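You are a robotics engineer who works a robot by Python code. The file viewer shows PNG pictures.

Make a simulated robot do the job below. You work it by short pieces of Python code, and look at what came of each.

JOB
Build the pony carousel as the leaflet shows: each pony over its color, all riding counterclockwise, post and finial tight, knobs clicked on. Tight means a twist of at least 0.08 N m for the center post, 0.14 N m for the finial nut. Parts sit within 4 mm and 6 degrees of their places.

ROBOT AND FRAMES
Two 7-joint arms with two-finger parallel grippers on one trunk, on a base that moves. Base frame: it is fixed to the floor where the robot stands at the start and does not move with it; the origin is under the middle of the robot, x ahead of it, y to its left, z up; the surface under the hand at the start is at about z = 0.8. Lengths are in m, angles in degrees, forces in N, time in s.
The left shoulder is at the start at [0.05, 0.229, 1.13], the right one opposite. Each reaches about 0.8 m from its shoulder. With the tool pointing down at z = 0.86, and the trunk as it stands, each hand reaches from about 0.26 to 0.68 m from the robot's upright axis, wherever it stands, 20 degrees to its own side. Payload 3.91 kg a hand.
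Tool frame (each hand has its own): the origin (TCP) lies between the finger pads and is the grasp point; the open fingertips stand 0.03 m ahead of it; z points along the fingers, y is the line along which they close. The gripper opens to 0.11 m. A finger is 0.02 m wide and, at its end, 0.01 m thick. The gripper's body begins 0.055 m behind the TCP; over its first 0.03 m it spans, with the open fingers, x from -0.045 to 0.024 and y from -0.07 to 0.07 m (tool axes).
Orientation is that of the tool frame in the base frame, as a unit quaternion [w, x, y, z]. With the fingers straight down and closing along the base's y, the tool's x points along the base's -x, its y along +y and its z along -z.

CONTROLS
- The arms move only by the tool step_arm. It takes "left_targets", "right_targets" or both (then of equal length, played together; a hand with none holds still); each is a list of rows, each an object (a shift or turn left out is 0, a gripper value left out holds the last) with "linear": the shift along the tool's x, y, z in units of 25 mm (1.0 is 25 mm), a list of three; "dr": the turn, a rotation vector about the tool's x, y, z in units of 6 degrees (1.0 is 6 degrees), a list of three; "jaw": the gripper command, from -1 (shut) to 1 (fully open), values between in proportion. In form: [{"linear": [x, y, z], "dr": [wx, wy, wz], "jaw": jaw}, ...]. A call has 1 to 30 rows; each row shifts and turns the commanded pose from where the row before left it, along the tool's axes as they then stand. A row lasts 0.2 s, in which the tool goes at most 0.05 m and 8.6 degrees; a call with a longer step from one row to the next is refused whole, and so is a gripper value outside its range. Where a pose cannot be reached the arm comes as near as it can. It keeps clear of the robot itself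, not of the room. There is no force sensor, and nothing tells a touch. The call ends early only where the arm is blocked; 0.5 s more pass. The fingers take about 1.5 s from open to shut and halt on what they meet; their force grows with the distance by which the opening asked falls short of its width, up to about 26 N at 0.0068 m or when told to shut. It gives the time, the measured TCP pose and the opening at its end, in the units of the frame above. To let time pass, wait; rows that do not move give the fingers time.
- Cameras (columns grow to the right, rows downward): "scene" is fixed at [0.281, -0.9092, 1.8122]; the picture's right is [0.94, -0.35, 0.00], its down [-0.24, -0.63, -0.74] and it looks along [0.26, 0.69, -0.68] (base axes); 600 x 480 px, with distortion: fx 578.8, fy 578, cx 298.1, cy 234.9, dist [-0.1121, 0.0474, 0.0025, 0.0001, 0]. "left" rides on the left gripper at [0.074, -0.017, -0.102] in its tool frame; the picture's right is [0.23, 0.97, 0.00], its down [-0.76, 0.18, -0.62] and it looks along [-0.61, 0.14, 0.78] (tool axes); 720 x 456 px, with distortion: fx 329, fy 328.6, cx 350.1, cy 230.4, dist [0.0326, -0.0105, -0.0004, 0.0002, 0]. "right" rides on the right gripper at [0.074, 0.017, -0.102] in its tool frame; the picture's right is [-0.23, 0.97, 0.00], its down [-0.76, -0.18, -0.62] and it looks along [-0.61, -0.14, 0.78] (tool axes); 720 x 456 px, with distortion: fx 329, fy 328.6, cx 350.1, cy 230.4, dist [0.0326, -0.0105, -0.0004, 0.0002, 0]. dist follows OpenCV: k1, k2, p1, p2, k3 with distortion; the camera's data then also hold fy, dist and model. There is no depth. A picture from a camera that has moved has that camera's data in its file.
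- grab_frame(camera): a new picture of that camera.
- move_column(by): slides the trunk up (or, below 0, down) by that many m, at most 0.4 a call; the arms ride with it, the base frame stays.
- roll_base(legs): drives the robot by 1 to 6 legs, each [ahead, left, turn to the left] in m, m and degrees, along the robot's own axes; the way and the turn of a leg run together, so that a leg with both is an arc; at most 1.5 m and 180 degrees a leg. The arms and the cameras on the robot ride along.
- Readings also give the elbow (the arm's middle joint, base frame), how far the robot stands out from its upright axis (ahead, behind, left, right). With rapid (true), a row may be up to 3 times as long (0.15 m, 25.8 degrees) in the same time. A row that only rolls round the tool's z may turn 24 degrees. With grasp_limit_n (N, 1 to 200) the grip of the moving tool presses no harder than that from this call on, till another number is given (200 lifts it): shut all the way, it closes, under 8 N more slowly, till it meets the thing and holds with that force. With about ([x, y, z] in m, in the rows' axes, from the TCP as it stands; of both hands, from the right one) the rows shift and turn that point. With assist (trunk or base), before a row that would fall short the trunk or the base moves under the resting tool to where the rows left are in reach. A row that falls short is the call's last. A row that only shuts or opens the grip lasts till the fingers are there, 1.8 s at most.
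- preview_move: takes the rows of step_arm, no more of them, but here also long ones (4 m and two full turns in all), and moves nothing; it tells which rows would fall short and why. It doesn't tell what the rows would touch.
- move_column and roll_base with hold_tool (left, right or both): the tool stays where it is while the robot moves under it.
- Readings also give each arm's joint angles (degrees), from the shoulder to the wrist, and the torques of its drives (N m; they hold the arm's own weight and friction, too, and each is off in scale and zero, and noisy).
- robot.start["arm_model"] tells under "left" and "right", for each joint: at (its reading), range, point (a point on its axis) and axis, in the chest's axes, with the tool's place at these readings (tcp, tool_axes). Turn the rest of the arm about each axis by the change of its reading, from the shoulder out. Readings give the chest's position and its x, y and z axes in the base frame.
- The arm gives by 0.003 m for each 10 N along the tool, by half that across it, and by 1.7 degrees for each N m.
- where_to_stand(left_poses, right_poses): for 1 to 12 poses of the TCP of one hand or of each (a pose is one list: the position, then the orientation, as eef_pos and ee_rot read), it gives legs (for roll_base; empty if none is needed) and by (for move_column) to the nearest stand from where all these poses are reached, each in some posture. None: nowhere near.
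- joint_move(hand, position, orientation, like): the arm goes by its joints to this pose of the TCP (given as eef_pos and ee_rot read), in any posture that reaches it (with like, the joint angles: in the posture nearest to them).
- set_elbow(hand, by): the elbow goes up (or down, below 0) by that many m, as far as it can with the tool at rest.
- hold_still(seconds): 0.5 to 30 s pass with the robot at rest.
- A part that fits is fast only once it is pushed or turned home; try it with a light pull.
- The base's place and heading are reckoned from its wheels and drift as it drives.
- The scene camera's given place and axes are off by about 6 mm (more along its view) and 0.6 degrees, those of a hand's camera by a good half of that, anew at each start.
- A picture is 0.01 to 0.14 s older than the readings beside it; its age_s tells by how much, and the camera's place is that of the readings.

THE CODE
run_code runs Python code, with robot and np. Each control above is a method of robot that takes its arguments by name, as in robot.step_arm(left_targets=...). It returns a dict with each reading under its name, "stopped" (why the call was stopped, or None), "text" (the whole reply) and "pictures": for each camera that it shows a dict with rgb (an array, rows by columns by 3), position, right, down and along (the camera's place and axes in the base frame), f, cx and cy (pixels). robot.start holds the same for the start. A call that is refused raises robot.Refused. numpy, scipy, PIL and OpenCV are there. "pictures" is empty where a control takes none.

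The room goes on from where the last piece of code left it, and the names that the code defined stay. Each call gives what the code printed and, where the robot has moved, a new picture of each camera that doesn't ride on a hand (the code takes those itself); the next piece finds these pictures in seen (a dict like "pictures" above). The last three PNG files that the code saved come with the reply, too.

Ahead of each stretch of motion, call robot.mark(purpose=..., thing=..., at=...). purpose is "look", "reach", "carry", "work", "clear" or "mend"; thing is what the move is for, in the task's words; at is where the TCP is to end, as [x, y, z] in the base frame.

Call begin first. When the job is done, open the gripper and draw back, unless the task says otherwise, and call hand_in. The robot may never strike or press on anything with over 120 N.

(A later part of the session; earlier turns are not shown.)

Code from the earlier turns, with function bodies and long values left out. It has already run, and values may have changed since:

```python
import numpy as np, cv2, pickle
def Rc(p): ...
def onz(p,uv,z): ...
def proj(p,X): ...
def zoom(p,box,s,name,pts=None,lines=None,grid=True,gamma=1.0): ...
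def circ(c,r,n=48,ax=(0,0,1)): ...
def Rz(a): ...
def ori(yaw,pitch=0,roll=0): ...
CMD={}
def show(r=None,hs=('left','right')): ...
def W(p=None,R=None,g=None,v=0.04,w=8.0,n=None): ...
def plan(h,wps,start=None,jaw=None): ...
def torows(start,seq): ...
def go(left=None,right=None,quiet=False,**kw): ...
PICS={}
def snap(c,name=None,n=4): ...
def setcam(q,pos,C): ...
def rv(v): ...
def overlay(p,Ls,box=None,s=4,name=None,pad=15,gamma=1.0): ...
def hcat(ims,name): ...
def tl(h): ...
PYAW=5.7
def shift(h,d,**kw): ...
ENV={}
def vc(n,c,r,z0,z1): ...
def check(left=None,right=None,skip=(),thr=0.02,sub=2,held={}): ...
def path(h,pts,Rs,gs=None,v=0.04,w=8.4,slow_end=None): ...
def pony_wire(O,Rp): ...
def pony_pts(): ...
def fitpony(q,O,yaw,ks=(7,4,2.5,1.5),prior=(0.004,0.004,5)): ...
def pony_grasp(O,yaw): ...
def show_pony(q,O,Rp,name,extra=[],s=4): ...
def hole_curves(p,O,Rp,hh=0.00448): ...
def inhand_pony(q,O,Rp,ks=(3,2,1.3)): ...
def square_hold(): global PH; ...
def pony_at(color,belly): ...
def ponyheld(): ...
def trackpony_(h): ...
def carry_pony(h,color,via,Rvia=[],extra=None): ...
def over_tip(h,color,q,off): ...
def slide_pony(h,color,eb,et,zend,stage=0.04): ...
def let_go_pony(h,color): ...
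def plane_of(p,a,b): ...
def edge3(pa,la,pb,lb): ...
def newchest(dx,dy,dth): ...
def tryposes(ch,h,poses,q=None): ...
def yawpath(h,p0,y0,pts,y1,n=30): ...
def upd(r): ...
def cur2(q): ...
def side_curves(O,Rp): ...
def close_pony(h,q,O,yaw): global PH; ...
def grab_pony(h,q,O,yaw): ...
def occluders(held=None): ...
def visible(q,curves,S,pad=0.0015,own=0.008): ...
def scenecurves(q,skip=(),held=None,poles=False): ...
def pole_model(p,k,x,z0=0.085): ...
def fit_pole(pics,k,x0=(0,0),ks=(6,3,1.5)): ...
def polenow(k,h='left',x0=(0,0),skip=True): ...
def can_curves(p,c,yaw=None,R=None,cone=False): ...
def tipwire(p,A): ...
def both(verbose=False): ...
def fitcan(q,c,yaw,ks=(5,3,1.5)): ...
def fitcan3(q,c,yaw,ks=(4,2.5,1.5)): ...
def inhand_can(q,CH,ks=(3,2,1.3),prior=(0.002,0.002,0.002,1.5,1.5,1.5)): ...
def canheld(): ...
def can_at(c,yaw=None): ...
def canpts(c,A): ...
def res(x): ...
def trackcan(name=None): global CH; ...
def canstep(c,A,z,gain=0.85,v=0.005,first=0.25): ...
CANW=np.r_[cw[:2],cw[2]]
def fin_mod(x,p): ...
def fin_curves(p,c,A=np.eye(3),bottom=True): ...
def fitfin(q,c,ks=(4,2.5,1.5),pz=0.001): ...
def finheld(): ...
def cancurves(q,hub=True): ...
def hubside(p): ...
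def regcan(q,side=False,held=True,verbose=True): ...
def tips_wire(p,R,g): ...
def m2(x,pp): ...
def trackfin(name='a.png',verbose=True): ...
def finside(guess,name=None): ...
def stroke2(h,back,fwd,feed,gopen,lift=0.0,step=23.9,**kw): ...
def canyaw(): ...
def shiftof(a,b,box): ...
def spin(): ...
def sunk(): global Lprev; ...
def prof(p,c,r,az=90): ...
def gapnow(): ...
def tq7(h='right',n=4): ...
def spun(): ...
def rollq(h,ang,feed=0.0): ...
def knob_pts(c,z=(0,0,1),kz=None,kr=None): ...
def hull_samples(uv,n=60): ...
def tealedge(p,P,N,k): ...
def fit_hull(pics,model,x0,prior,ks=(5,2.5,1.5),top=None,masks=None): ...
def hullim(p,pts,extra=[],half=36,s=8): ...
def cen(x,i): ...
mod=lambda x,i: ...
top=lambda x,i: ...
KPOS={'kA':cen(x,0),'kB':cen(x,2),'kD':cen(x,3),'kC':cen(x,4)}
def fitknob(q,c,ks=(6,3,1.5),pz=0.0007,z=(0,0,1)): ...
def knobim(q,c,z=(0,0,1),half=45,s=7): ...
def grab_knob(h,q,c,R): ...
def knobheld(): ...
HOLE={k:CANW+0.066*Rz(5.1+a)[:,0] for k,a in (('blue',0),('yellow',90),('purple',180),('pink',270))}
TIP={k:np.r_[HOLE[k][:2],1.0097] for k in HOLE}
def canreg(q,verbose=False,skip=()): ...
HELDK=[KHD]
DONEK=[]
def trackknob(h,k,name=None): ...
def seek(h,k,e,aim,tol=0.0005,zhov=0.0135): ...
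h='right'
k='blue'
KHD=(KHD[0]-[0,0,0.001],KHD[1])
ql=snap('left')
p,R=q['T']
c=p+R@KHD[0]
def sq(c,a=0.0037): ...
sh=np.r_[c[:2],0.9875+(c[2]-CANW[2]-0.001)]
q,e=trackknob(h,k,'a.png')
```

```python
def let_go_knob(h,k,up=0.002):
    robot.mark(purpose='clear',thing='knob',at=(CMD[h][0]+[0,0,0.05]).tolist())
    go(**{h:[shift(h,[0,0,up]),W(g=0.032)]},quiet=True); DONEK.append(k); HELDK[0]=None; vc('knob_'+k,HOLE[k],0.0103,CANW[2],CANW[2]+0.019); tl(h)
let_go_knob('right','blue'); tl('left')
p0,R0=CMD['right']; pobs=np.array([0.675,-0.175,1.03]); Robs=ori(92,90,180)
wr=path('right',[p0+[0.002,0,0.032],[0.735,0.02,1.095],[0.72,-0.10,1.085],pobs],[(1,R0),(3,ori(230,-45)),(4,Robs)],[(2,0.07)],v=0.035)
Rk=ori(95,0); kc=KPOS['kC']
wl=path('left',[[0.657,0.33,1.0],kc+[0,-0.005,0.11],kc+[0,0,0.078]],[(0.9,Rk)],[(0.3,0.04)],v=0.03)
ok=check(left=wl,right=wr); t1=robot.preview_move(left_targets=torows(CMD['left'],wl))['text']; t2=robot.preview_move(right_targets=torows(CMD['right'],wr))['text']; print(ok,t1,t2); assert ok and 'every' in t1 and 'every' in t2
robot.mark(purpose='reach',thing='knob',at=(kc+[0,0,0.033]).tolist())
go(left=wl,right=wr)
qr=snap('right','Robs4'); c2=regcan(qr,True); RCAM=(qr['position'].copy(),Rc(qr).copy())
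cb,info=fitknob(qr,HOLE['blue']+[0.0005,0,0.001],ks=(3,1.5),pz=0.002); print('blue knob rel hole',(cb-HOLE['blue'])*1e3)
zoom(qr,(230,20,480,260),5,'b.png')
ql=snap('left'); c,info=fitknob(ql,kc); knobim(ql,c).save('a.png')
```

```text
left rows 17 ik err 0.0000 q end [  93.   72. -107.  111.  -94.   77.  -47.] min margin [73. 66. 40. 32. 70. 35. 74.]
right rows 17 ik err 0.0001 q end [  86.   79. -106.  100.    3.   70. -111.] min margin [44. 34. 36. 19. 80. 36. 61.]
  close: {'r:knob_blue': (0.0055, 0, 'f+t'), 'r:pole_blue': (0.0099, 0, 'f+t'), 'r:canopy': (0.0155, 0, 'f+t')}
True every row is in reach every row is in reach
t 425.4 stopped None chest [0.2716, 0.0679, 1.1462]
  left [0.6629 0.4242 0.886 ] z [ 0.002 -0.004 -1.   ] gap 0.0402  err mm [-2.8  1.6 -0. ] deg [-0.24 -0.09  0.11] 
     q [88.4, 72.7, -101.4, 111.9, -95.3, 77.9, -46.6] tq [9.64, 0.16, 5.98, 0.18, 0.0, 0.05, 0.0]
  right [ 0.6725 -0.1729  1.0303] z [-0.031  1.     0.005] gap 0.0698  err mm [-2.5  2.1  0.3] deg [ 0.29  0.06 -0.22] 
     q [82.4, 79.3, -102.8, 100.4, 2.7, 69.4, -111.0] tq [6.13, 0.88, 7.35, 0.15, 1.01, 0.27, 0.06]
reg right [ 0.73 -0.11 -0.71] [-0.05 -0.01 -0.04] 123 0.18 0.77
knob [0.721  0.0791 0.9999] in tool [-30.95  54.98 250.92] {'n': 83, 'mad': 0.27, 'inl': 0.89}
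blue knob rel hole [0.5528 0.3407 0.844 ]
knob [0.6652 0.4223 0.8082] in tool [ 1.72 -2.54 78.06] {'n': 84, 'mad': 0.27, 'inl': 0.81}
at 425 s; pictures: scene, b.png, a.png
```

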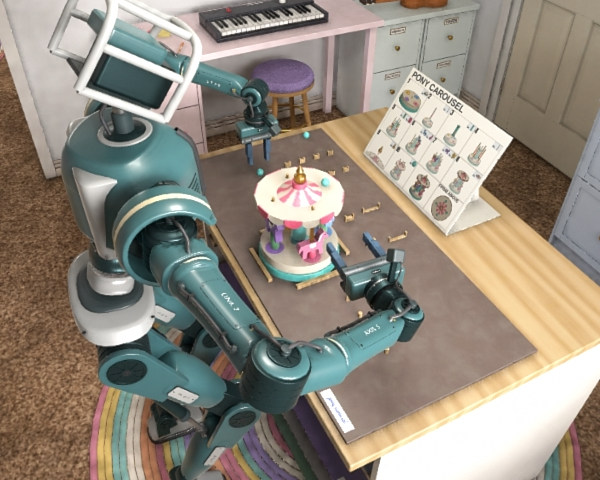

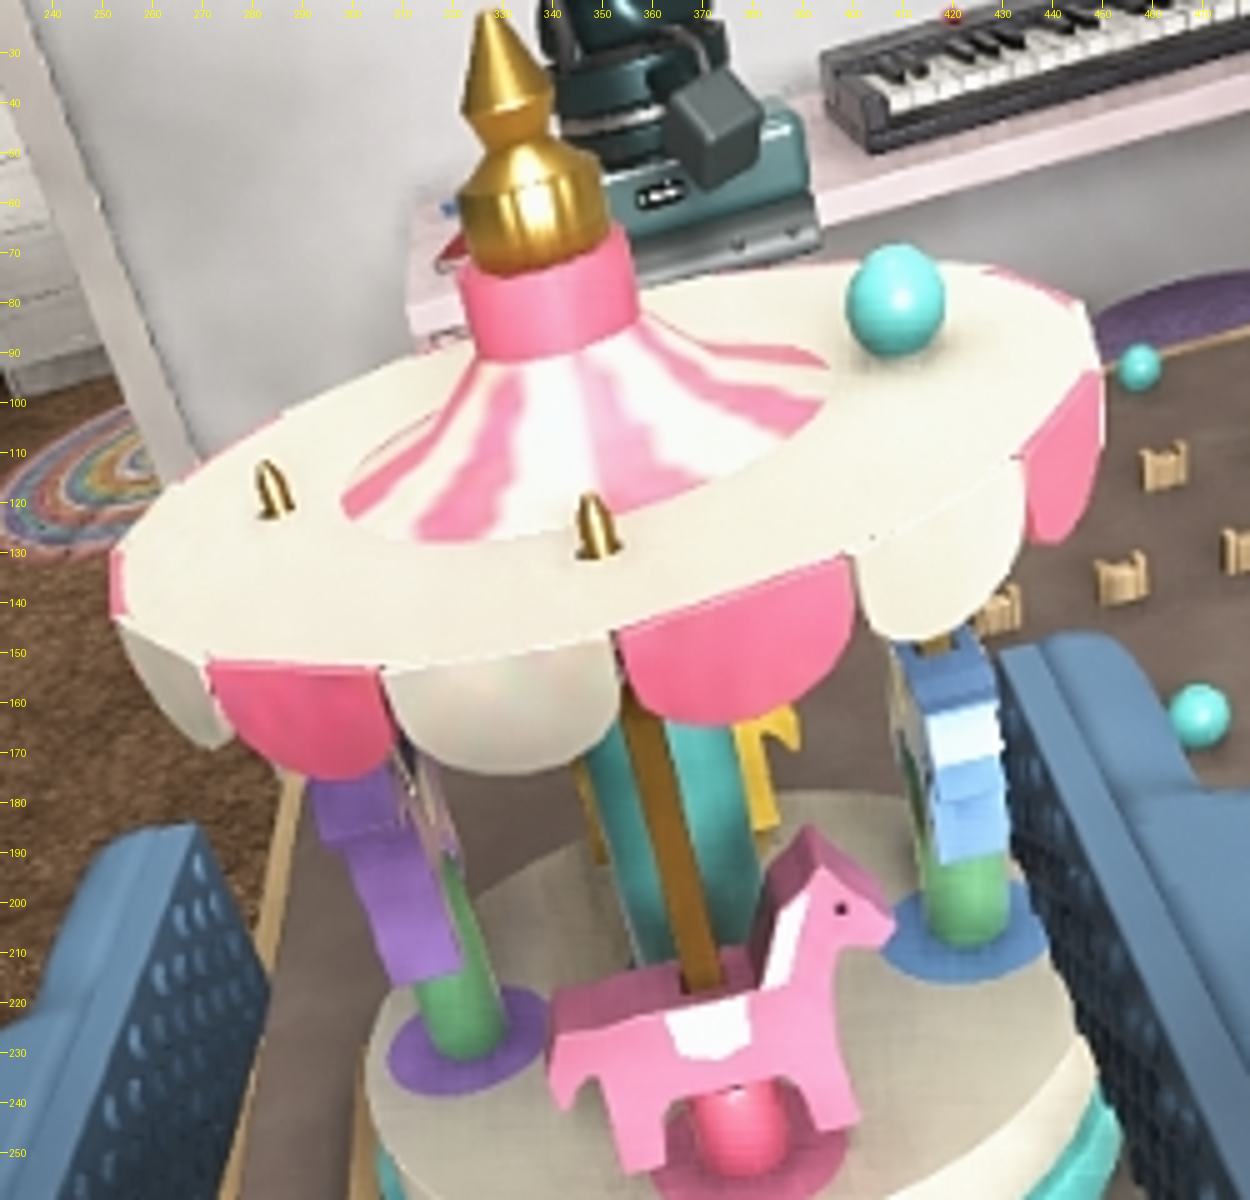

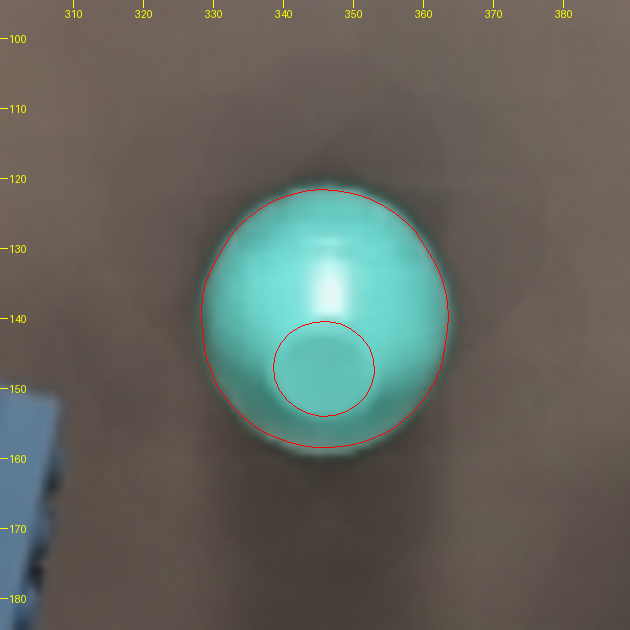

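```python
h='left'; k='yellow'
q,c,KHD=grab_knob(h,ql,c,Rk); print(KHD); HELDK[0]=KHD; ENV.pop('kC',None)
def carry_knob(h,k,via,Rt,Rv=[]):
    p0,R0=CMD[h]; Rt=rv(np.cross(Rt@KHD[1],[0,0,1]))@Rt; pt=TIP[k]+[0,0,0.018]-Rt@KHD[0]
    w=path(h,[p0+[0,0,0.035]]+via+[pt+[0,0,0.012],pt],[(1,R0)]+Rv+[(0.85,Rt)],v=0.035,slow_end=(0.02,0.012))
    full=w+plan(h,[W(pt-[0,0,0.028])],start=w[-1][:2])
    ok=check(**{h:w},held={h:knobheld()},skip=('mat',),lim=0.004); check(**{h:full},skip=('mat',)); t=robot.preview_move(**{h+'_targets':torows(CMD[h],full)})['text']; assert ok and 'every' in t,t
    robot.mark(purpose='carry',thing='knob',at=(pt-[0,0,0.028]).tolist())
    go(**{h:w}); q=snap(h); cs=canreg(q,True); p,R=q['T']; c=p+R@KHD[0]; print('knob rel hole',((c-HOLE[k])*1e3).round(2))
    u=proj(q,TIP[k]); hcat([overlay(q,[circ(TIP[k]-[0,0,0.0003],0.0009),circ(HOLE[k],0.004)],box=(u[0]-18,u[1]-24,u[0]+18,u[1]+16),s=16),overlay(q,cs,box=(140,0,580,290),s=2)],'b.png'); print('nominal apex px',u)
    return q,c-HOLE[k]
q,e=carry_knob(h,k,[[0.66,0.36,0.99],[0.652,0.24,1.07]],ori(95,0))
```

```text
knob [0.6662 0.421  0.8085] in tool [ 0.43  2.67 32.6 ] {'n': 80, 'mad': 0.5, 'inl': 0.6}
Traceback (most recent call last):
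  File "code212", line 2, in <module>
    q,c,KHD=grab_knob(h,ql,c,Rk); print(KHD); HELDK[0]=KHD; ENV.pop('kC',None)
            ~~~~~~~~~^^^^^^^^^^^
  File "code201", line 11, in grab_knob
    q=snap(h); c,info=fitknob(q,c); assert info['inl']>0.6; p,Rn=q['T']; CMD[h]=q['T']; d=tcp(c,0)-p; assert np.abs(d).max()<0.006,d
                                           ^^^^^^^^^^^^^^^
AssertionError
at 427 s; pictures: scene
```

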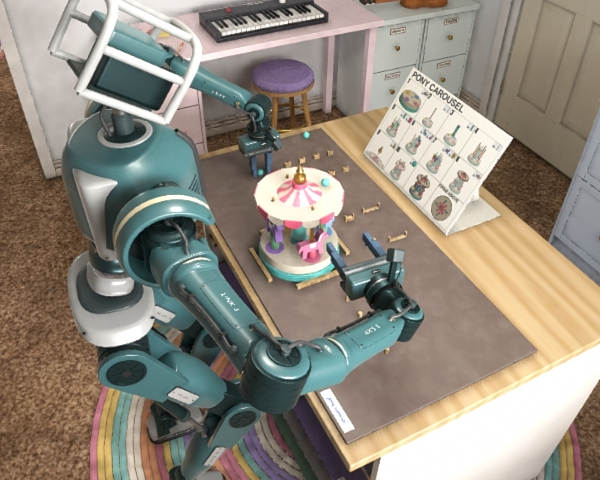

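```python
q=snap(h); c,info=fitknob(q,np.array([0.6662,0.421,0.8085])); knobim(q,c,half=55,s=7).save('a.png'); show(hs=[h])
```

```text
knob [0.6663 0.4209 0.8086] in tool [ 0.52  2.63 32.5 ] {'n': 80, 'mad': 0.49, 'inl': 0.6}
t 426.6 stopped None chest [0.2721, 0.0672, 1.144]
  left [0.669  0.4221 0.8398] z [ 0.004  0.004 -1.   ] gap 0.0322  err mm [ 3.8 -0.2 -2.9] deg [ 0.25 -0.23  0.19] 
     q [88.3, 69.2, -109.1, 108.5, -97.8, 70.6, -45.6] tq [9.76, 0.69, 6.17, 0.53, -0.12, -0.08, 0.01]
at 427 s; pictures: a.png
```

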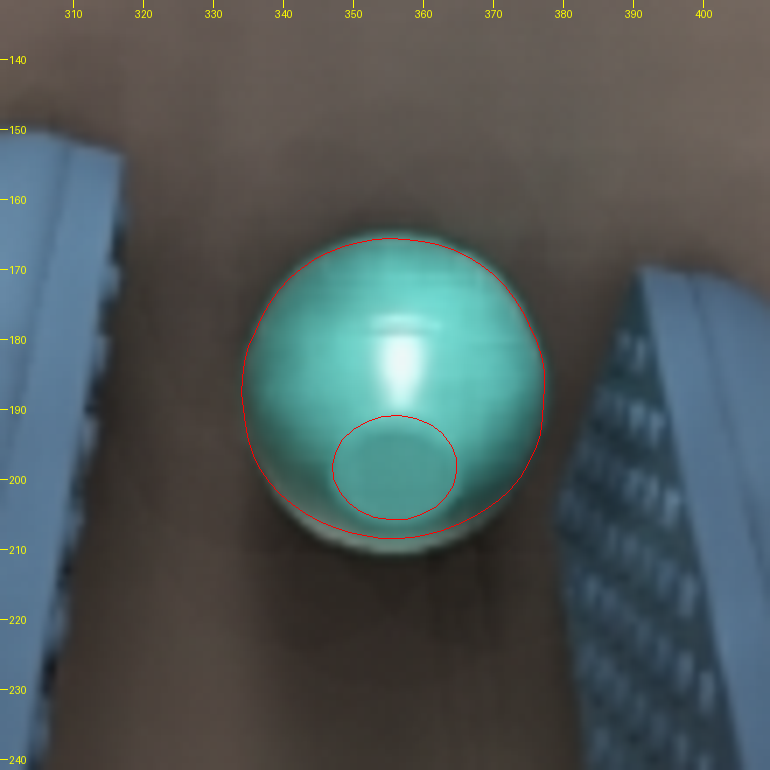

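```python
def close_knob(h,q,c,R,depth=0.0245):
    tcp=c-R[:,2]*depth+[0,0,0.0085]; p,Rn=q['T']; CMD[h]=q['T']; d=tcp-p; assert np.abs(d).max()<0.006,d
    go(**{h:[W(p+d*0.85,R,g=0.026)]},quiet=True); r=go(**{h:[W(g=0.0)]},quiet=True); print('gap',r[h+'_finger_gap'])
    q=snap(h); p,Rn=q['T']; CMD[h]=q['T']; c=c-Rn[:,1]*((c-p)@Rn[:,1]); c,info=fitknob(q,c,ks=(4,2.5,1.5),pz=0.0004); knobim(q,c).save('a.png'); return q,c,(Rn.T@(c-p),Rn.T@np.array([0,0,1.]))
def grab_knob(h,q,c,R,depth=0.0245):
    CMD[h]=q['T']; tcp=lambda c,d:c+[0,0,d]-R[:,2]*depth+[0,0,0.0085]
    go(**{h:[W(tcp(c,0.014),R,g=0.034,v=0.016),W(tcp(c,0.0025),v=0.007)]},quiet=True)
    q=snap(h); c,info=fitknob(q,c); assert info['inl']>0.4
    return close_knob(h,q,c,R,depth)
q,c,KHD=close_knob(h,q,c-q['T'][1][:,0]*0.0003,Rk); print(KHD); HELDK[0]=KHD; ENV.pop('kC',None)
def carry_knob(h,k,via,Rt,Rv=[]):
    p0,R0=CMD[h]; Rt=rv(np.cross(Rt@KHD[1],[0,0,1]))@Rt; pt=TIP[k]+[0,0,0.018]-Rt@KHD[0]
    w=path(h,[p0+[0,0,0.035]]+via+[pt+[0,0,0.012],pt],[(1,R0)]+Rv+[(0.85,Rt)],v=0.035,slow_end=(0.02,0.012))
    full=w+plan(h,[W(pt-[0,0,0.028])],start=w[-1][:2])
    ok=check(**{h:w},held={h:knobheld()},skip=('mat',),lim=0.004); check(**{h:full},skip=('mat',)); t=robot.preview_move(**{h+'_targets':torows(CMD[h],full)})['text']; assert ok and 'every' in t,t
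    robot.mark(purpose='carry',thing='knob',at=(pt-[0,0,0.028]).tolist())
    go(**{h:w}); q=snap(h); cs=canreg(q,True); p,R=q['T']; c=p+R@KHD[0]; print('knob rel hole',((c-HOLE[k])*1e3).round(2))
    u=proj(q,TIP[k]); hcat([overlay(q,[circ(TIP[k]-[0,0,0.0003],0.0009),circ(HOLE[k],0.004)],box=(u[0]-18,u[1]-24,u[0]+18,u[1]+16),s=14),overlay(q,cs,box=(140,0,580,290),s=2)],'b.png'); knobim(q,c,R@KHD[1],half=35,s=10).save('c.png'); print('nominal apex px',u)
    return q,c-HOLE[k]
q,e=carry_knob(h,k,[[0.66,0.36,0.99],[0.652,0.24,1.07]],ori(95,0))
```

```text
gap 0.0177
knob [0.6665 0.4207 0.8087] in tool [ 0.45 -0.33 33.17] {'n': 47, 'mad': 0.69, 'inl': 0.51}
(array([ 0.0005, -0.0003,  0.0332]), array([ 0.0004,  0.0083, -1.    ]))
left rows 13 ik err 0.0000 q end [110.  28. -93. 109. -70.  91.  -5.] min margin [ 59.  51.  40.  27.  70.  19. 125.]
  close: {'l:pole_yellow': (0.0157, 12, 'held')}
left rows 14 ik err 0.0000 q end [108.  28. -95. 111. -74.  88.  -4.] min margin [ 59.  51.  40.  27.  70.  19. 125.]
  close: {'l:pole_yellow': (0.0031, 13, 'f-t'), 'l:canopy': (0.0037, 13, 'f-t')}
t 431.1 stopped None chest [0.2721, 0.0666, 1.1429]
  left [0.6486 0.1382 1.0615] z [-0.004 -0.002 -1.   ] gap 0.0177  err mm [-0.2 -0.9  0.6] deg [-0.03 -0.23  0.11] 
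     q [109.8, 27.7, -91.6, 109.7, -70.7, 91.2, -4.5] tq [12.6, 0.41, 5.79, -1.62, -0.1, -0.01, 0.05]
reg left [0.78 0.62 0.96] [ 0.   -0.    0.01] 139 0.19 0.88
knob rel hole [ 0.83 -0.69 30.86]
nominal apex px [350.3149 158.371 ]
at 431 s; pictures: scene, a.png, b.png, c.png
```

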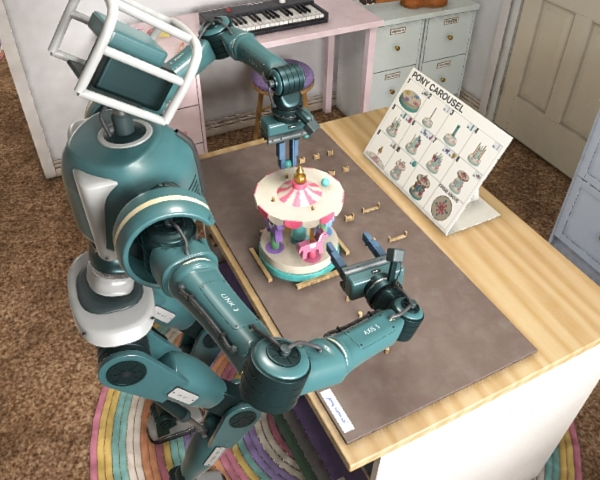

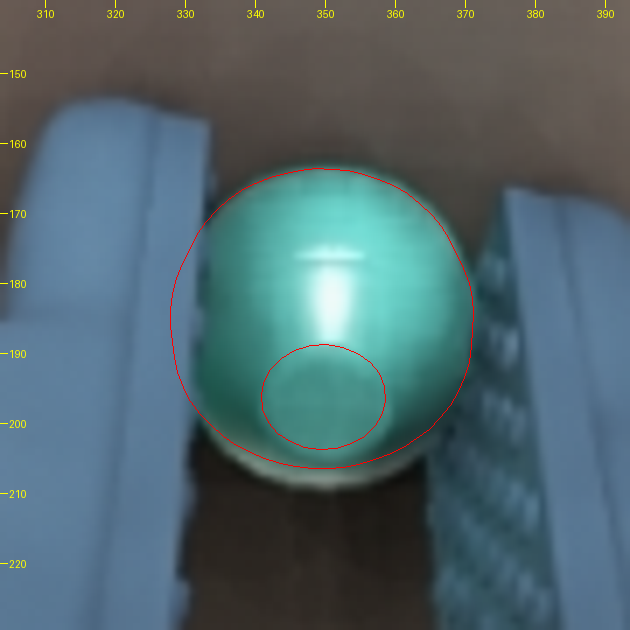

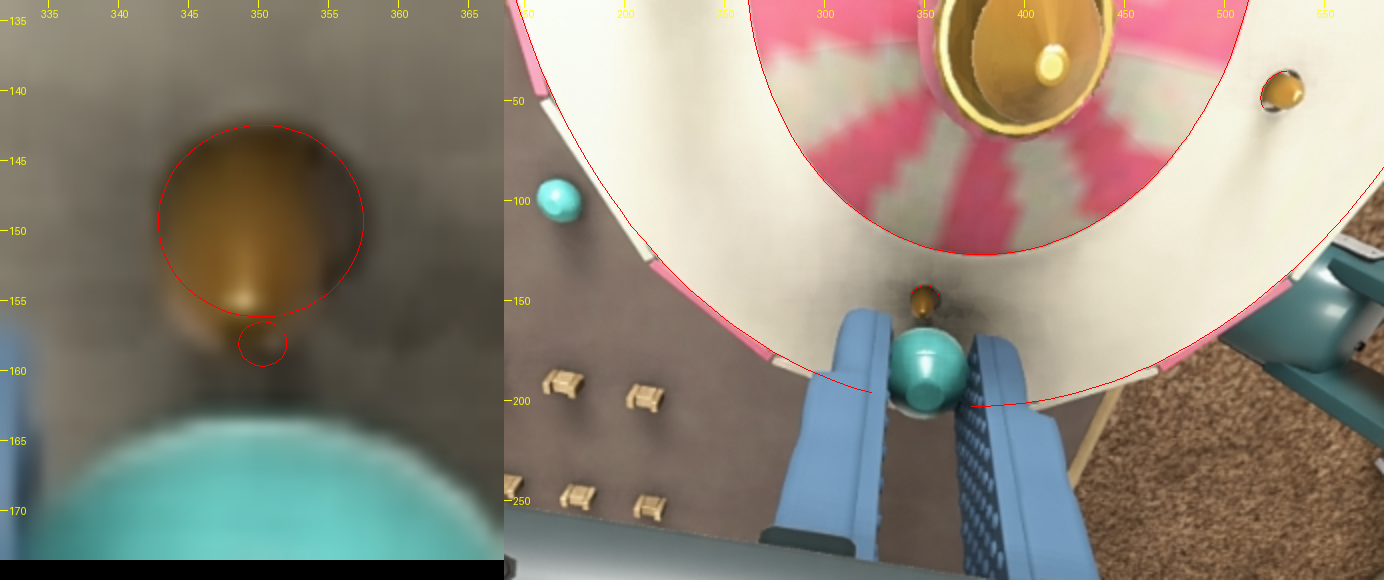

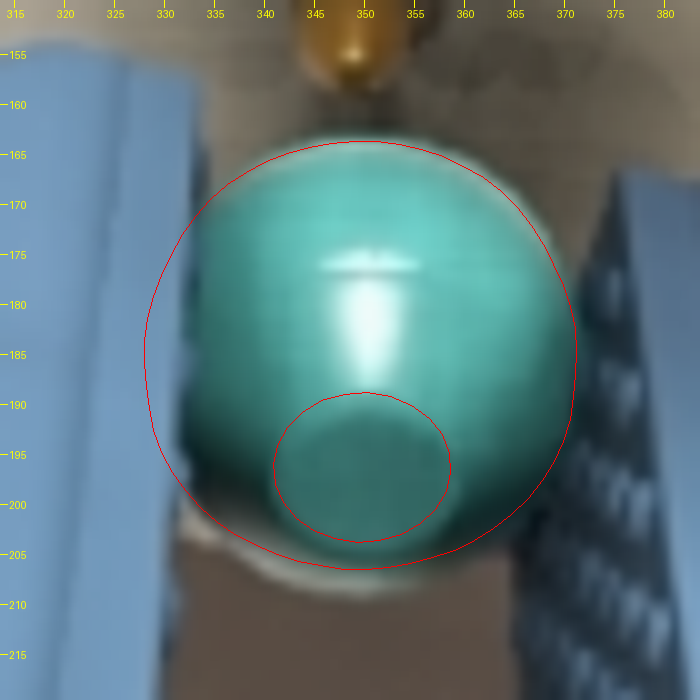

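```python
KHD=(np.array([0.0002,-0.0002,0.0332]),KHD[1]); HELDK[0]=KHD
aim=(onz(q,(348.7,157.5),1.0094)-HOLE[k])[:2]*0.85; print('aim',aim*1e3); CMD[h]=q['T']; e=q['T'][0]+q['T'][1]@KHD[0]-HOLE[k]
def put_on(h,k,e,aim):
    e=seek(h,k,e,aim); d=aim-e[:2]
    go(**{h:[shift(h,[d[0]*0.5,d[1]*0.5,0.0045-e[2]],v=0.003)]},quiet=True); q,e=trackknob(h,k,'a.png'); return q,e
def press(h,k,e,over=0.0065):
    robot.mark(purpose='work',thing='knob',at=(CMD[h][0]-[0,0,e[2]-0.001]).tolist())
    d=aim-e[:2]; go(**{h:[shift(h,[d[0]*0.4,d[1]*0.4,-(e[2]-0.001)-over],v=0.0028)]},quiet=True); return trackknob(h,k,'b.png')
q,e=put_on(h,k,e,aim)
if e[2]<0.0065: q,e=press(h,k,e)
```

```text
aim [ 0.7705 -0.0547]
knob rel hole mm [ 0.67 -0.26 12.51] tilt [-0.2  0.1] slip in tool [-0.21 -0.23 -0.  ] 0.4 z err -2.2 tq [13.21, 0.8, 5.99, -1.02] gap 0.0177
knob rel hole mm [0.98 0.02 4.92] tilt [-0.3  0.1] slip in tool [-0.   -0.12  0.04] 0.47 z err -1.8 tq [13.06, 0.61, 6.01, -1.18] gap 0.0177
knob rel hole mm [ 1.22 -0.63 -0.46] tilt [-0.5  0.3] slip in tool [-0.17 -0.2  -0.  ] 0.33 z err 2.7 tq [8.61, -0.62, 2.38, -0.4] gap 0.0177
at 434 s; pictures: scene, a.png, b.png
```

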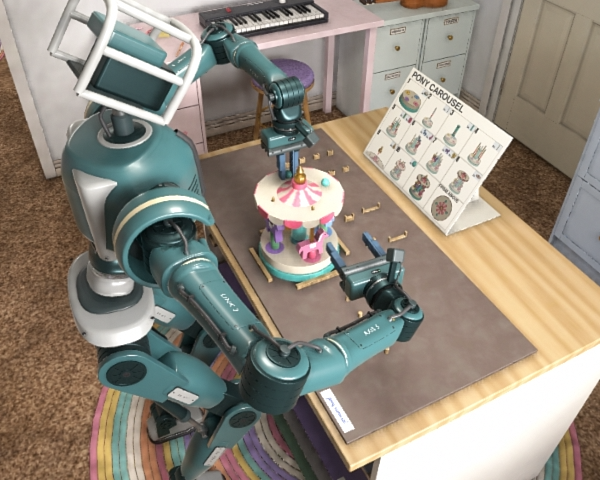

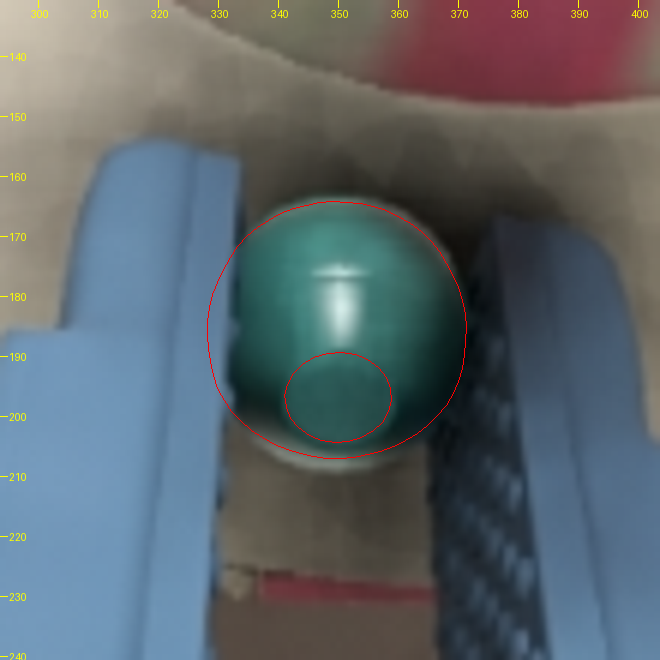

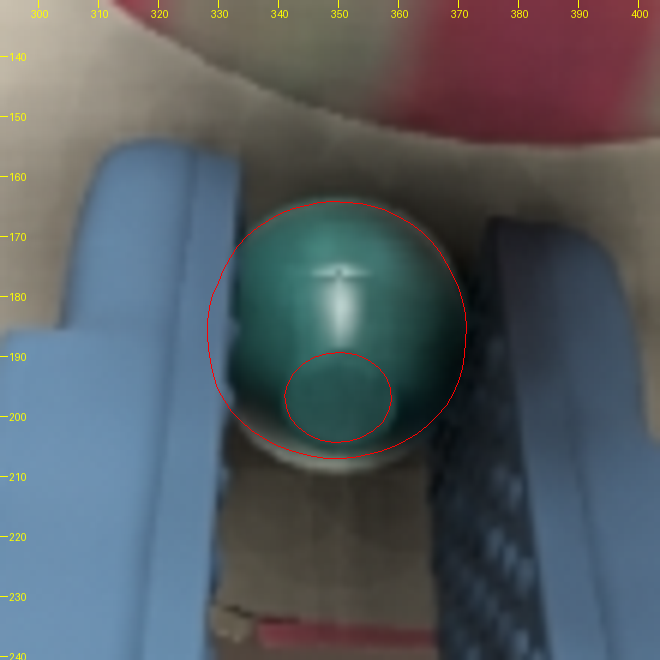

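```python
go(left=[shift(h,[0,0,-0.002])],quiet=True); q,e=trackknob(h,k); zs=e[2]
def pull(h,k,over,lift=0.0108):
    go(**{h:[shift(h,[0,0,over],v=0.007),shift(h,[0,0,over+lift],v=0.004)]},quiet=True); q,e=trackknob(h,k)
    q=snap(h,n=8); canreg(q,skip=(k,)); u=proj(q,HOLE[k]); p,R=q['T']; c=p+R@KHD[0]; box=(int(u[0]-18),int(u[1]-14),int(u[0]+18),int(u[1]+14))
    hcat([zoom(q,box,20,None),overlay(q,[sq(np.r_[c[:2],CANW[2]]),circ(HOLE[k],0.004)],box=box,s=20)],'a.png'); return q,e
q,e=pull(h,k,0.0062); print('lift',e[2]-zs)
```

```text
knob rel hole mm [ 1.24 -0.81 -1.76] tilt [-0.5  0.3] slip in tool [-0.77  0.08  0.02] 0.47 z err 4.4 tq [8.41, -0.04, 1.87, -0.98] gap 0.0171
knob rel hole mm [0.09 0.09 7.04] tilt [-0.2  0.1] slip in tool [-1.46  0.17 -0.04] 0.52 z err -3.0 tq [14.14, 0.77, 7.3, -1.91] gap 0.0173
lift 0.008799074564641907
at 436 s; pictures: scene, a.png
```

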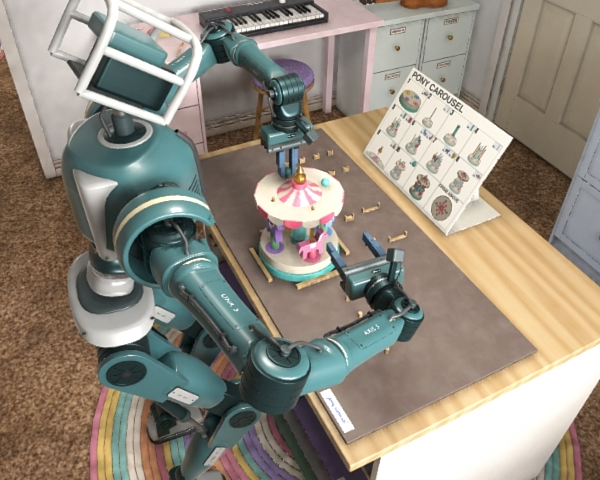

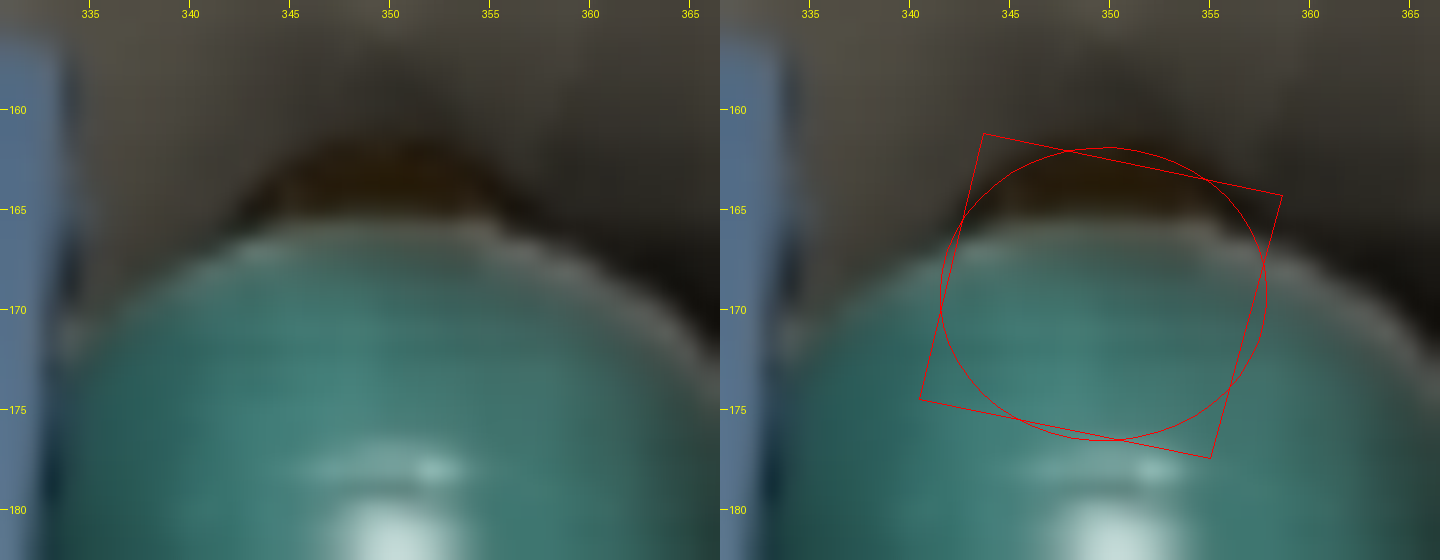

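```python
KHD=(KHD[0]-[0,0,0.0025],KHD[1]); HELDK[0]=KHD
go(left=[shift(h,[0,0,0.0025])],quiet=True); q,e=trackknob(h,k)
def shoulder(h,k):
    q=snap(h,n=10); canreg(q,skip=(k,)); u=proj(q,HOLE[k]); p,R=q['T']; c=p+R@KHD[0]; box=(int(u[0]-18),int(u[1]-14),int(u[0]+18),int(u[1]+14))
    b=dict(q); m=q['rgb'][box[1]:box[3],box[0]:box[2]].mean(); b['rgb']=np.clip(q['rgb'].astype(float)*max(1,110/m),0,255).astype(np.uint8)
    hcat([zoom(b,box,20,None),overlay(b,[sq(np.r_[c[:2],CANW[2]]),circ(HOLE[k],0.004)],box=box,s=20)],'a.png')
shoulder(h,k)
```

```text
knob rel hole mm [-0.08  0.16 12.55] tilt [-0.4  0.1] slip in tool [ 0.06 -0.21 -0.  ] 0.5 z err -2.6 tq [14.44, 0.43, 6.78, -2.28] gap 0.0173
at 436 s; pictures: scene, a.png
```

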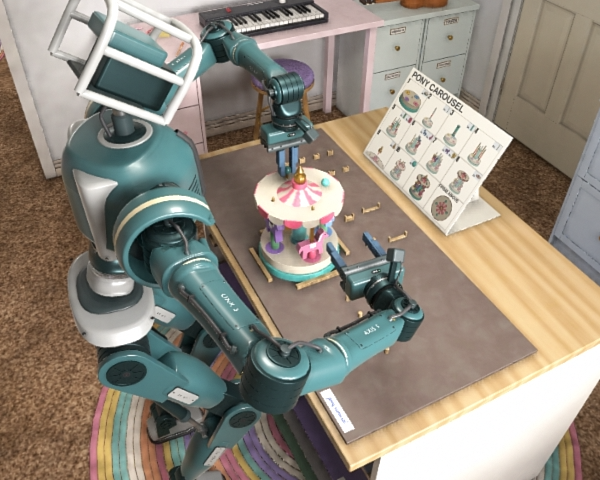

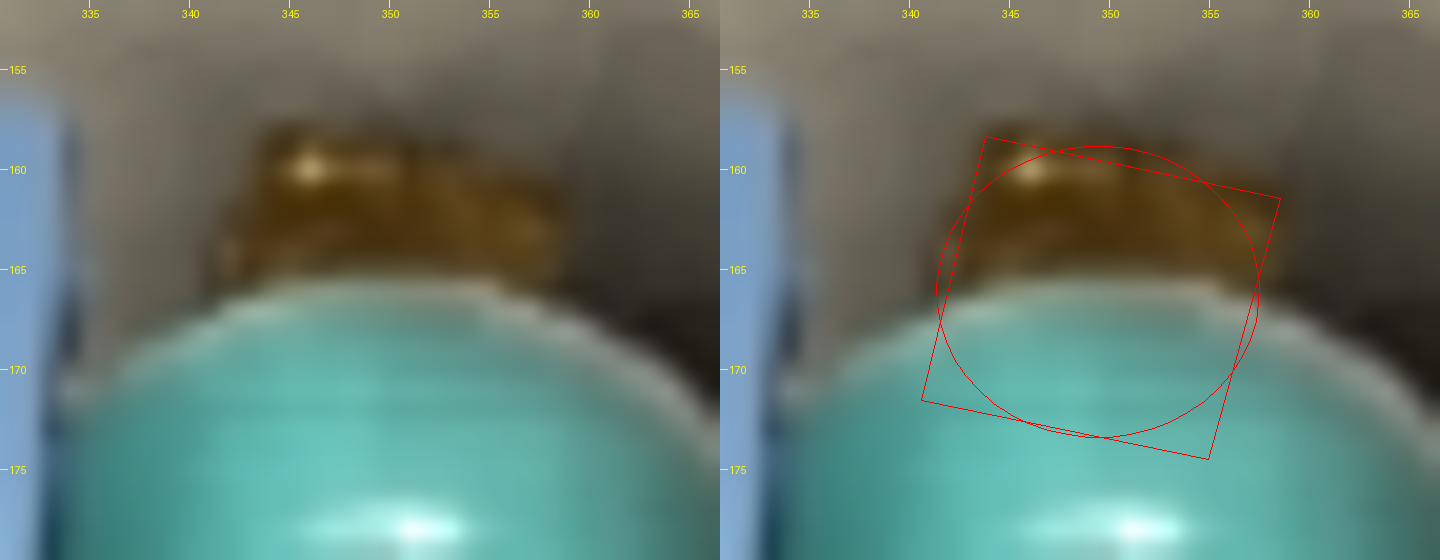

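```python
def reseat(h,k,e,over=0.0022):
    go(**{h:[shift(h,[0,0,-e[2]+0.003],v=0.004),shift(h,[0,0,-e[2]-over],v=0.003)]},quiet=True); return trackknob(h,k,'a.png')
q,e=reseat(h,k,e,0.0015)
assert e[2]<0.0015
let_go_knob(h,k,0.001); q=snap(h); canreg(q); c,info=fitknob(q,HOLE[k]+[0,0,0.0008],ks=(3,1.5),pz=0.001); print('released knob rel hole',(c-HOLE[k])*1e3); knobim(q,c,half=55,s=6).save('a.png')
p0,R0=CMD[h]; kc=KPOS['kB']; Rk=ori(95,0)
wl=path(h,[p0+[0,0.002,0.03],[0.70,0.20,1.065],[0.79,0.23,0.99],kc+[0,0,0.105],kc+[0,0,0.078]],[(0.9,Rk)],[(2,0.04)],v=0.033)
ok=check(left=wl); t1=robot.preview_move(left_targets=torows(CMD['left'],wl))['text']; assert ok and 'every' in t1
robot.mark(purpose='reach',thing='knob',at=(kc+[0,0,0.033]).tolist())
go(left=wl); ql=snap('left'); c,info=fitknob(ql,kc); knobim(ql,c).save('b.png')
```

```text
knob rel hole mm [ 0.77 -0.37  0.54] tilt [-0.3  0.1] slip in tool [ 0.2  -0.13  0.01] 0.42 z err -1.0 tq [11.13, -0.53, 4.49, -1.76] gap 0.0173
knob [0.6493 0.1392 0.9987] in tool [-0.06 -0.64 31.22] {'n': 84, 'mad': 0.62, 'inl': 0.54}
released knob rel hole [ 0.4768  0.5695 -0.336 ]
left rows 11 ik err 0.0000 q end [  90.   27. -102.   76.  -87.   78.  -38.] min margin [ 60.  50.  45.  34.  77.  21. 134.]
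  close: {'l:knob_yellow': (0.0043, 0, 'f-t'), 'l:pole_yellow': (0.0094, 0, 'f-t'), 'l:canopy': (0.0155, 0, 'f-t')}
t 441.2 stopped None chest [0.2735, 0.0663, 1.1405]
  left [0.8122 0.2308 0.8871] z [-0.003 -0.    -1.   ] gap 0.0401  err mm [0.5 4.6 1.1] deg [-0.01  0.16  0.11] 
     q [89.4, 27.6, -101.3, 76.0, -87.7, 78.8, -38.1] tq [16.69, 0.59, 5.9, -0.83, -0.12, -0.02, 0.14]
knob [0.8118 0.2255 0.8085] in tool [ 4.63  0.79 78.52] {'n': 84, 'mad': 0.37, 'inl': 0.77}
at 441 s; pictures: scene, a.png, b.png
```

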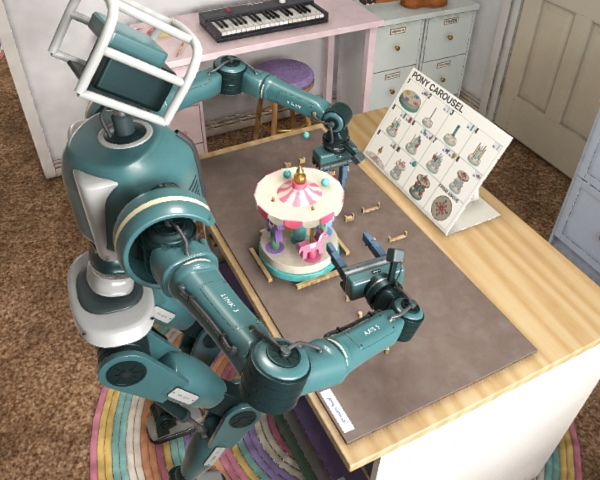

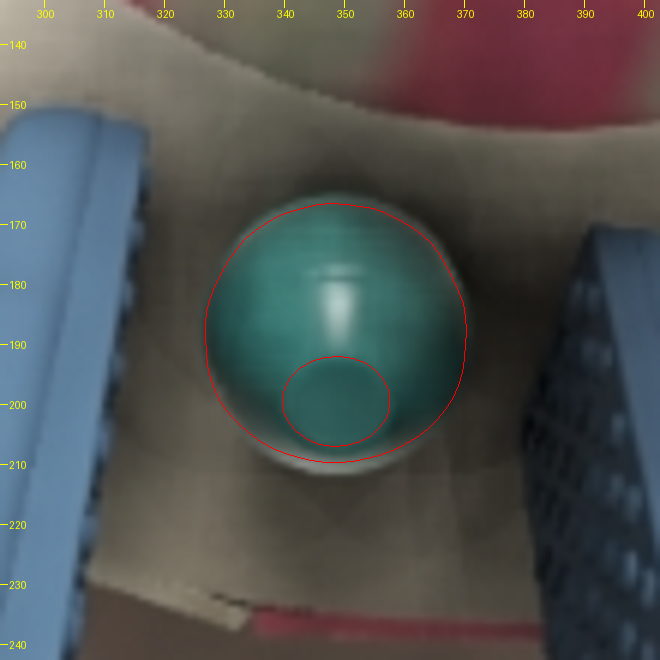

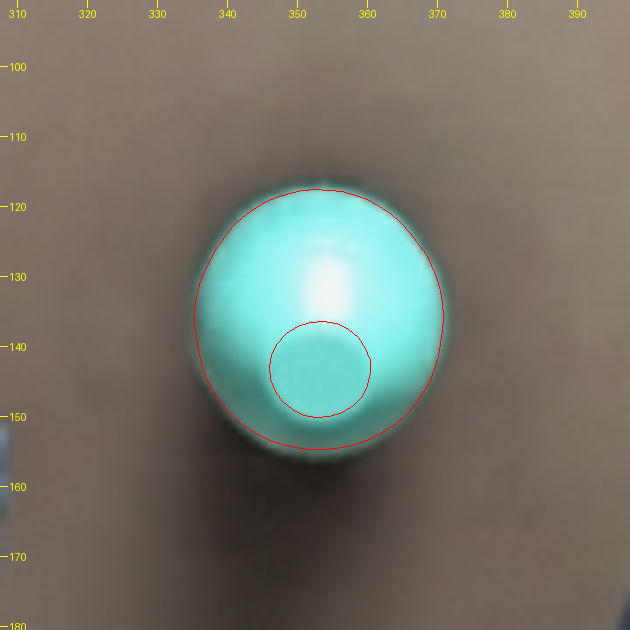

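```python
k='pink'; tl('right')
q,c,KHD=grab_knob(h,ql,c,Rk); print(KHD); HELDK[0]=KHD; ENV.pop('kB',None)
q,e=carry_knob(h,k,[[0.808,0.20,0.99],[0.775,0.11,1.07],[0.715,0.02,1.08]],ori(95,0))
```

```text
knob [0.8123 0.226  0.8075] in tool [-2.36  0.09 35.11] {'n': 84, 'mad': 0.57, 'inl': 0.52}
gap 0.0177
knob [0.8128 0.226  0.8076] in tool [-1.57 -0.2  32.95] {'n': 47, 'mad': 0.87, 'inl': 0.4}
(array([-0.0016, -0.0002,  0.0329]), array([ 0.0011, -0.0034, -1.    ]))
left rows 15 ik err 0.0002 q end [108.   3. -90.  89. -72.  91.  -0.] min margin [ 61.  26.  45.  55.  75.  19. 134.]
  close: {'l:pole_pink': (0.0157, 14, 'held')}
left rows 16 ik err 0.0002 q end [106.   3. -92.  91. -75.  89.   0.] min margin [ 61.  26.  45.  53.  75.  19. 134.]
  close: {'l:pole_pink': (0.003, 15, 'f-t'), 'l:canopy': (0.0035, 15, 'f+t')}
t 447.3 stopped None chest [0.2741, 0.0664, 1.1432]
  left [0.6597 0.0048 1.0615] z [ 0.003  0.    -1.   ] gap 0.0177  err mm [-0.7 -0.8  0.9] deg [ 0.05  0.04 -0.22] 
     q [108.6, 2.9, -90.7, 88.9, -71.6, 90.6, -0.8] tq [13.79, 2.09, 6.29, -1.6, -0.08, 0.02, 0.03]
reg left [ 0.84 -0.09  0.15] [-0.02 -0.02 -0.02] 106 0.37 0.75
knob rel hole [ 0.51 -1.04 30.01]
nominal apex px [349.1778 163.2515]
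at 447 s; pictures: scene, a.png, b.png, c.png
```

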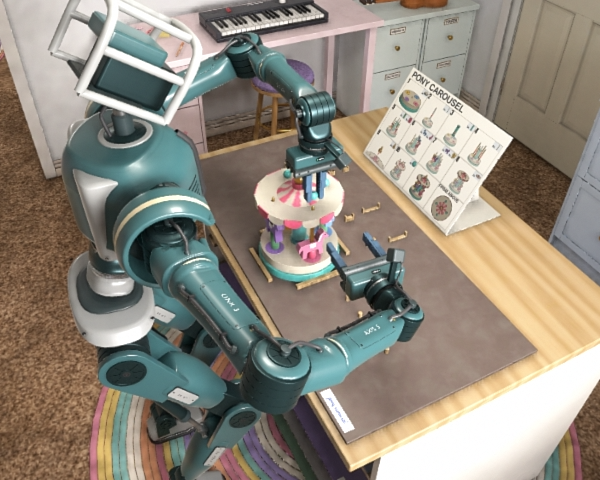

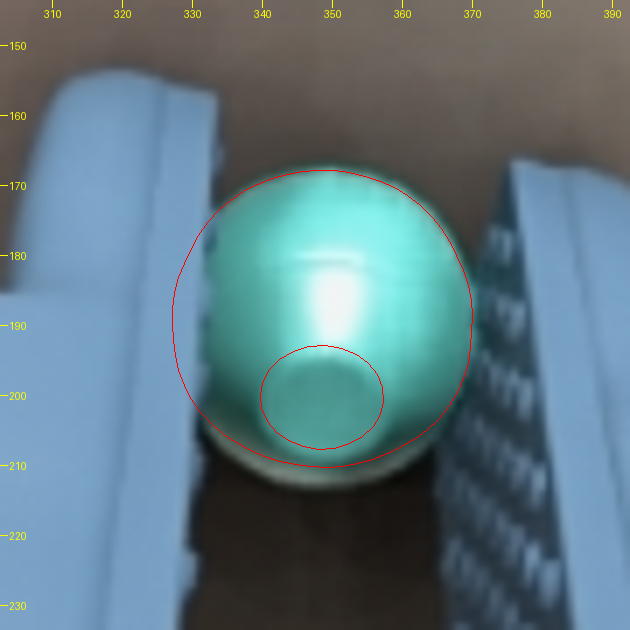

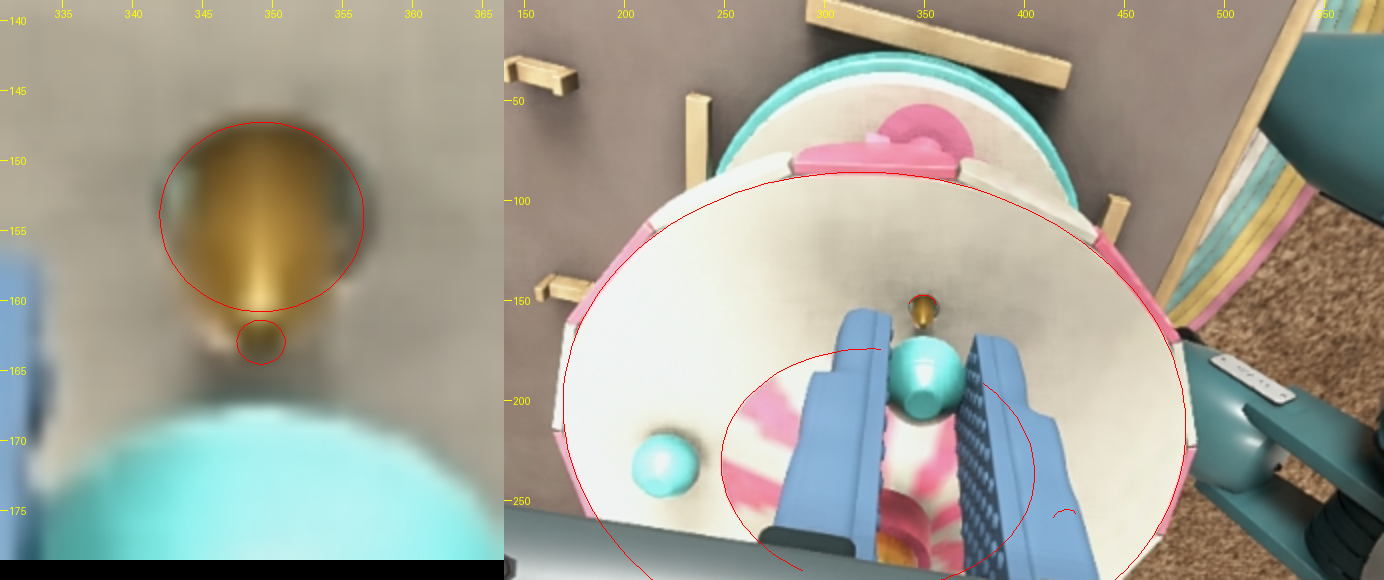

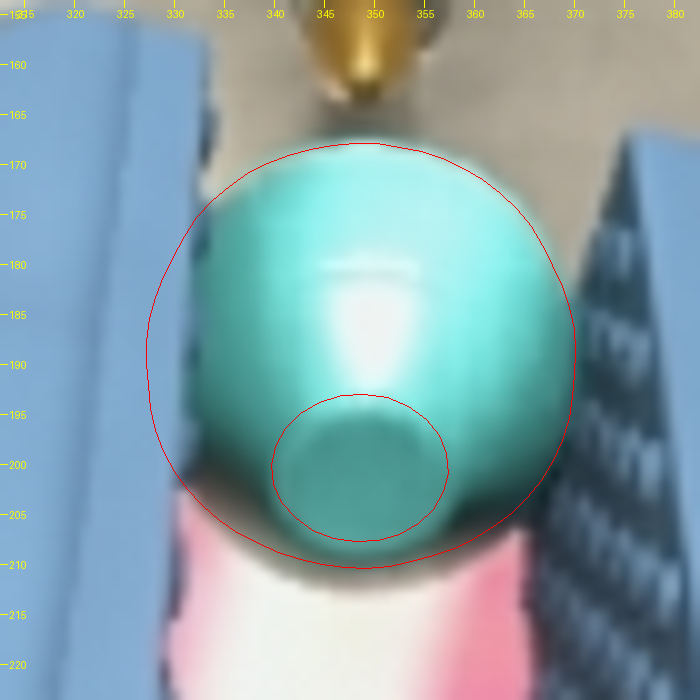

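```python
KHD=(np.array([-0.0019,-0.0001,0.0329]),KHD[1]); HELDK[0]=KHD
qr=snap('right'); setcam(qr,*RCAM); p,R=q['T']; c=p+R@KHD[0]
x,info=fit_hull([qr],lambda x,i:knob_pts(c+[x[0],0,x[1]]),[0,0],[0.002,0.003],ks=(4,2,1.5)); print('side view correction mm',x*1e3,info); hullim(qr,knob_pts(c+[x[0],0,x[1]]),half=35,s=9).save('c.png')
aim=(onz(q,(349.1,162.7),1.0094)-HOLE[k])[:2]*0.85; print('aim',aim*1e3); CMD[h]=q['T']; e=c-HOLE[k]
if abs(x[0])<0.001 and abs(x[1])<0.002:
    q,e=put_on(h,k,e,aim)
    if e[2]<0.0065: q,e=press(h,k,e,0.007)
```

```text
side view correction mm [-0.4523  0.8821] {'n': 60, 'mad': 0.24, 'inl': 0.65}
aim [ 0.0763 -0.1208]
knob rel hole mm [ 0.28  0.45 14.14] tilt [-0.  -0.1] slip in tool [ 0.35 -0.06 -0.03] 0.42 z err 0.4 tq [13.68, 1.55, 6.04, -1.7] gap 0.0177
knob rel hole mm [-0.38  0.23 12.81] tilt [-0.1 -0. ] slip in tool [ 0.33 -0.08 -0.02] 0.4 z err -0.8 tq [14.25, 1.64, 6.35, -1.96] gap 0.0177
knob rel hole mm [-0.55 -0.18  4.57] tilt [-0.   0.1] slip in tool [ 0.37 -0.16 -0.  ] 0.5 z err -0.6 tq [13.81, 1.16, 6.32, -1.58] gap 0.0177
knob rel hole mm [ 0.03 -0.52 -1.49] tilt [-0.2  0.1] slip in tool [ 0.22 -0.07 -0.04] 0.48 z err 4.2 tq [9.42, 0.03, 2.83, -0.49] gap 0.0177
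at 451 s; pictures: scene, c.png, a.png, b.png
```

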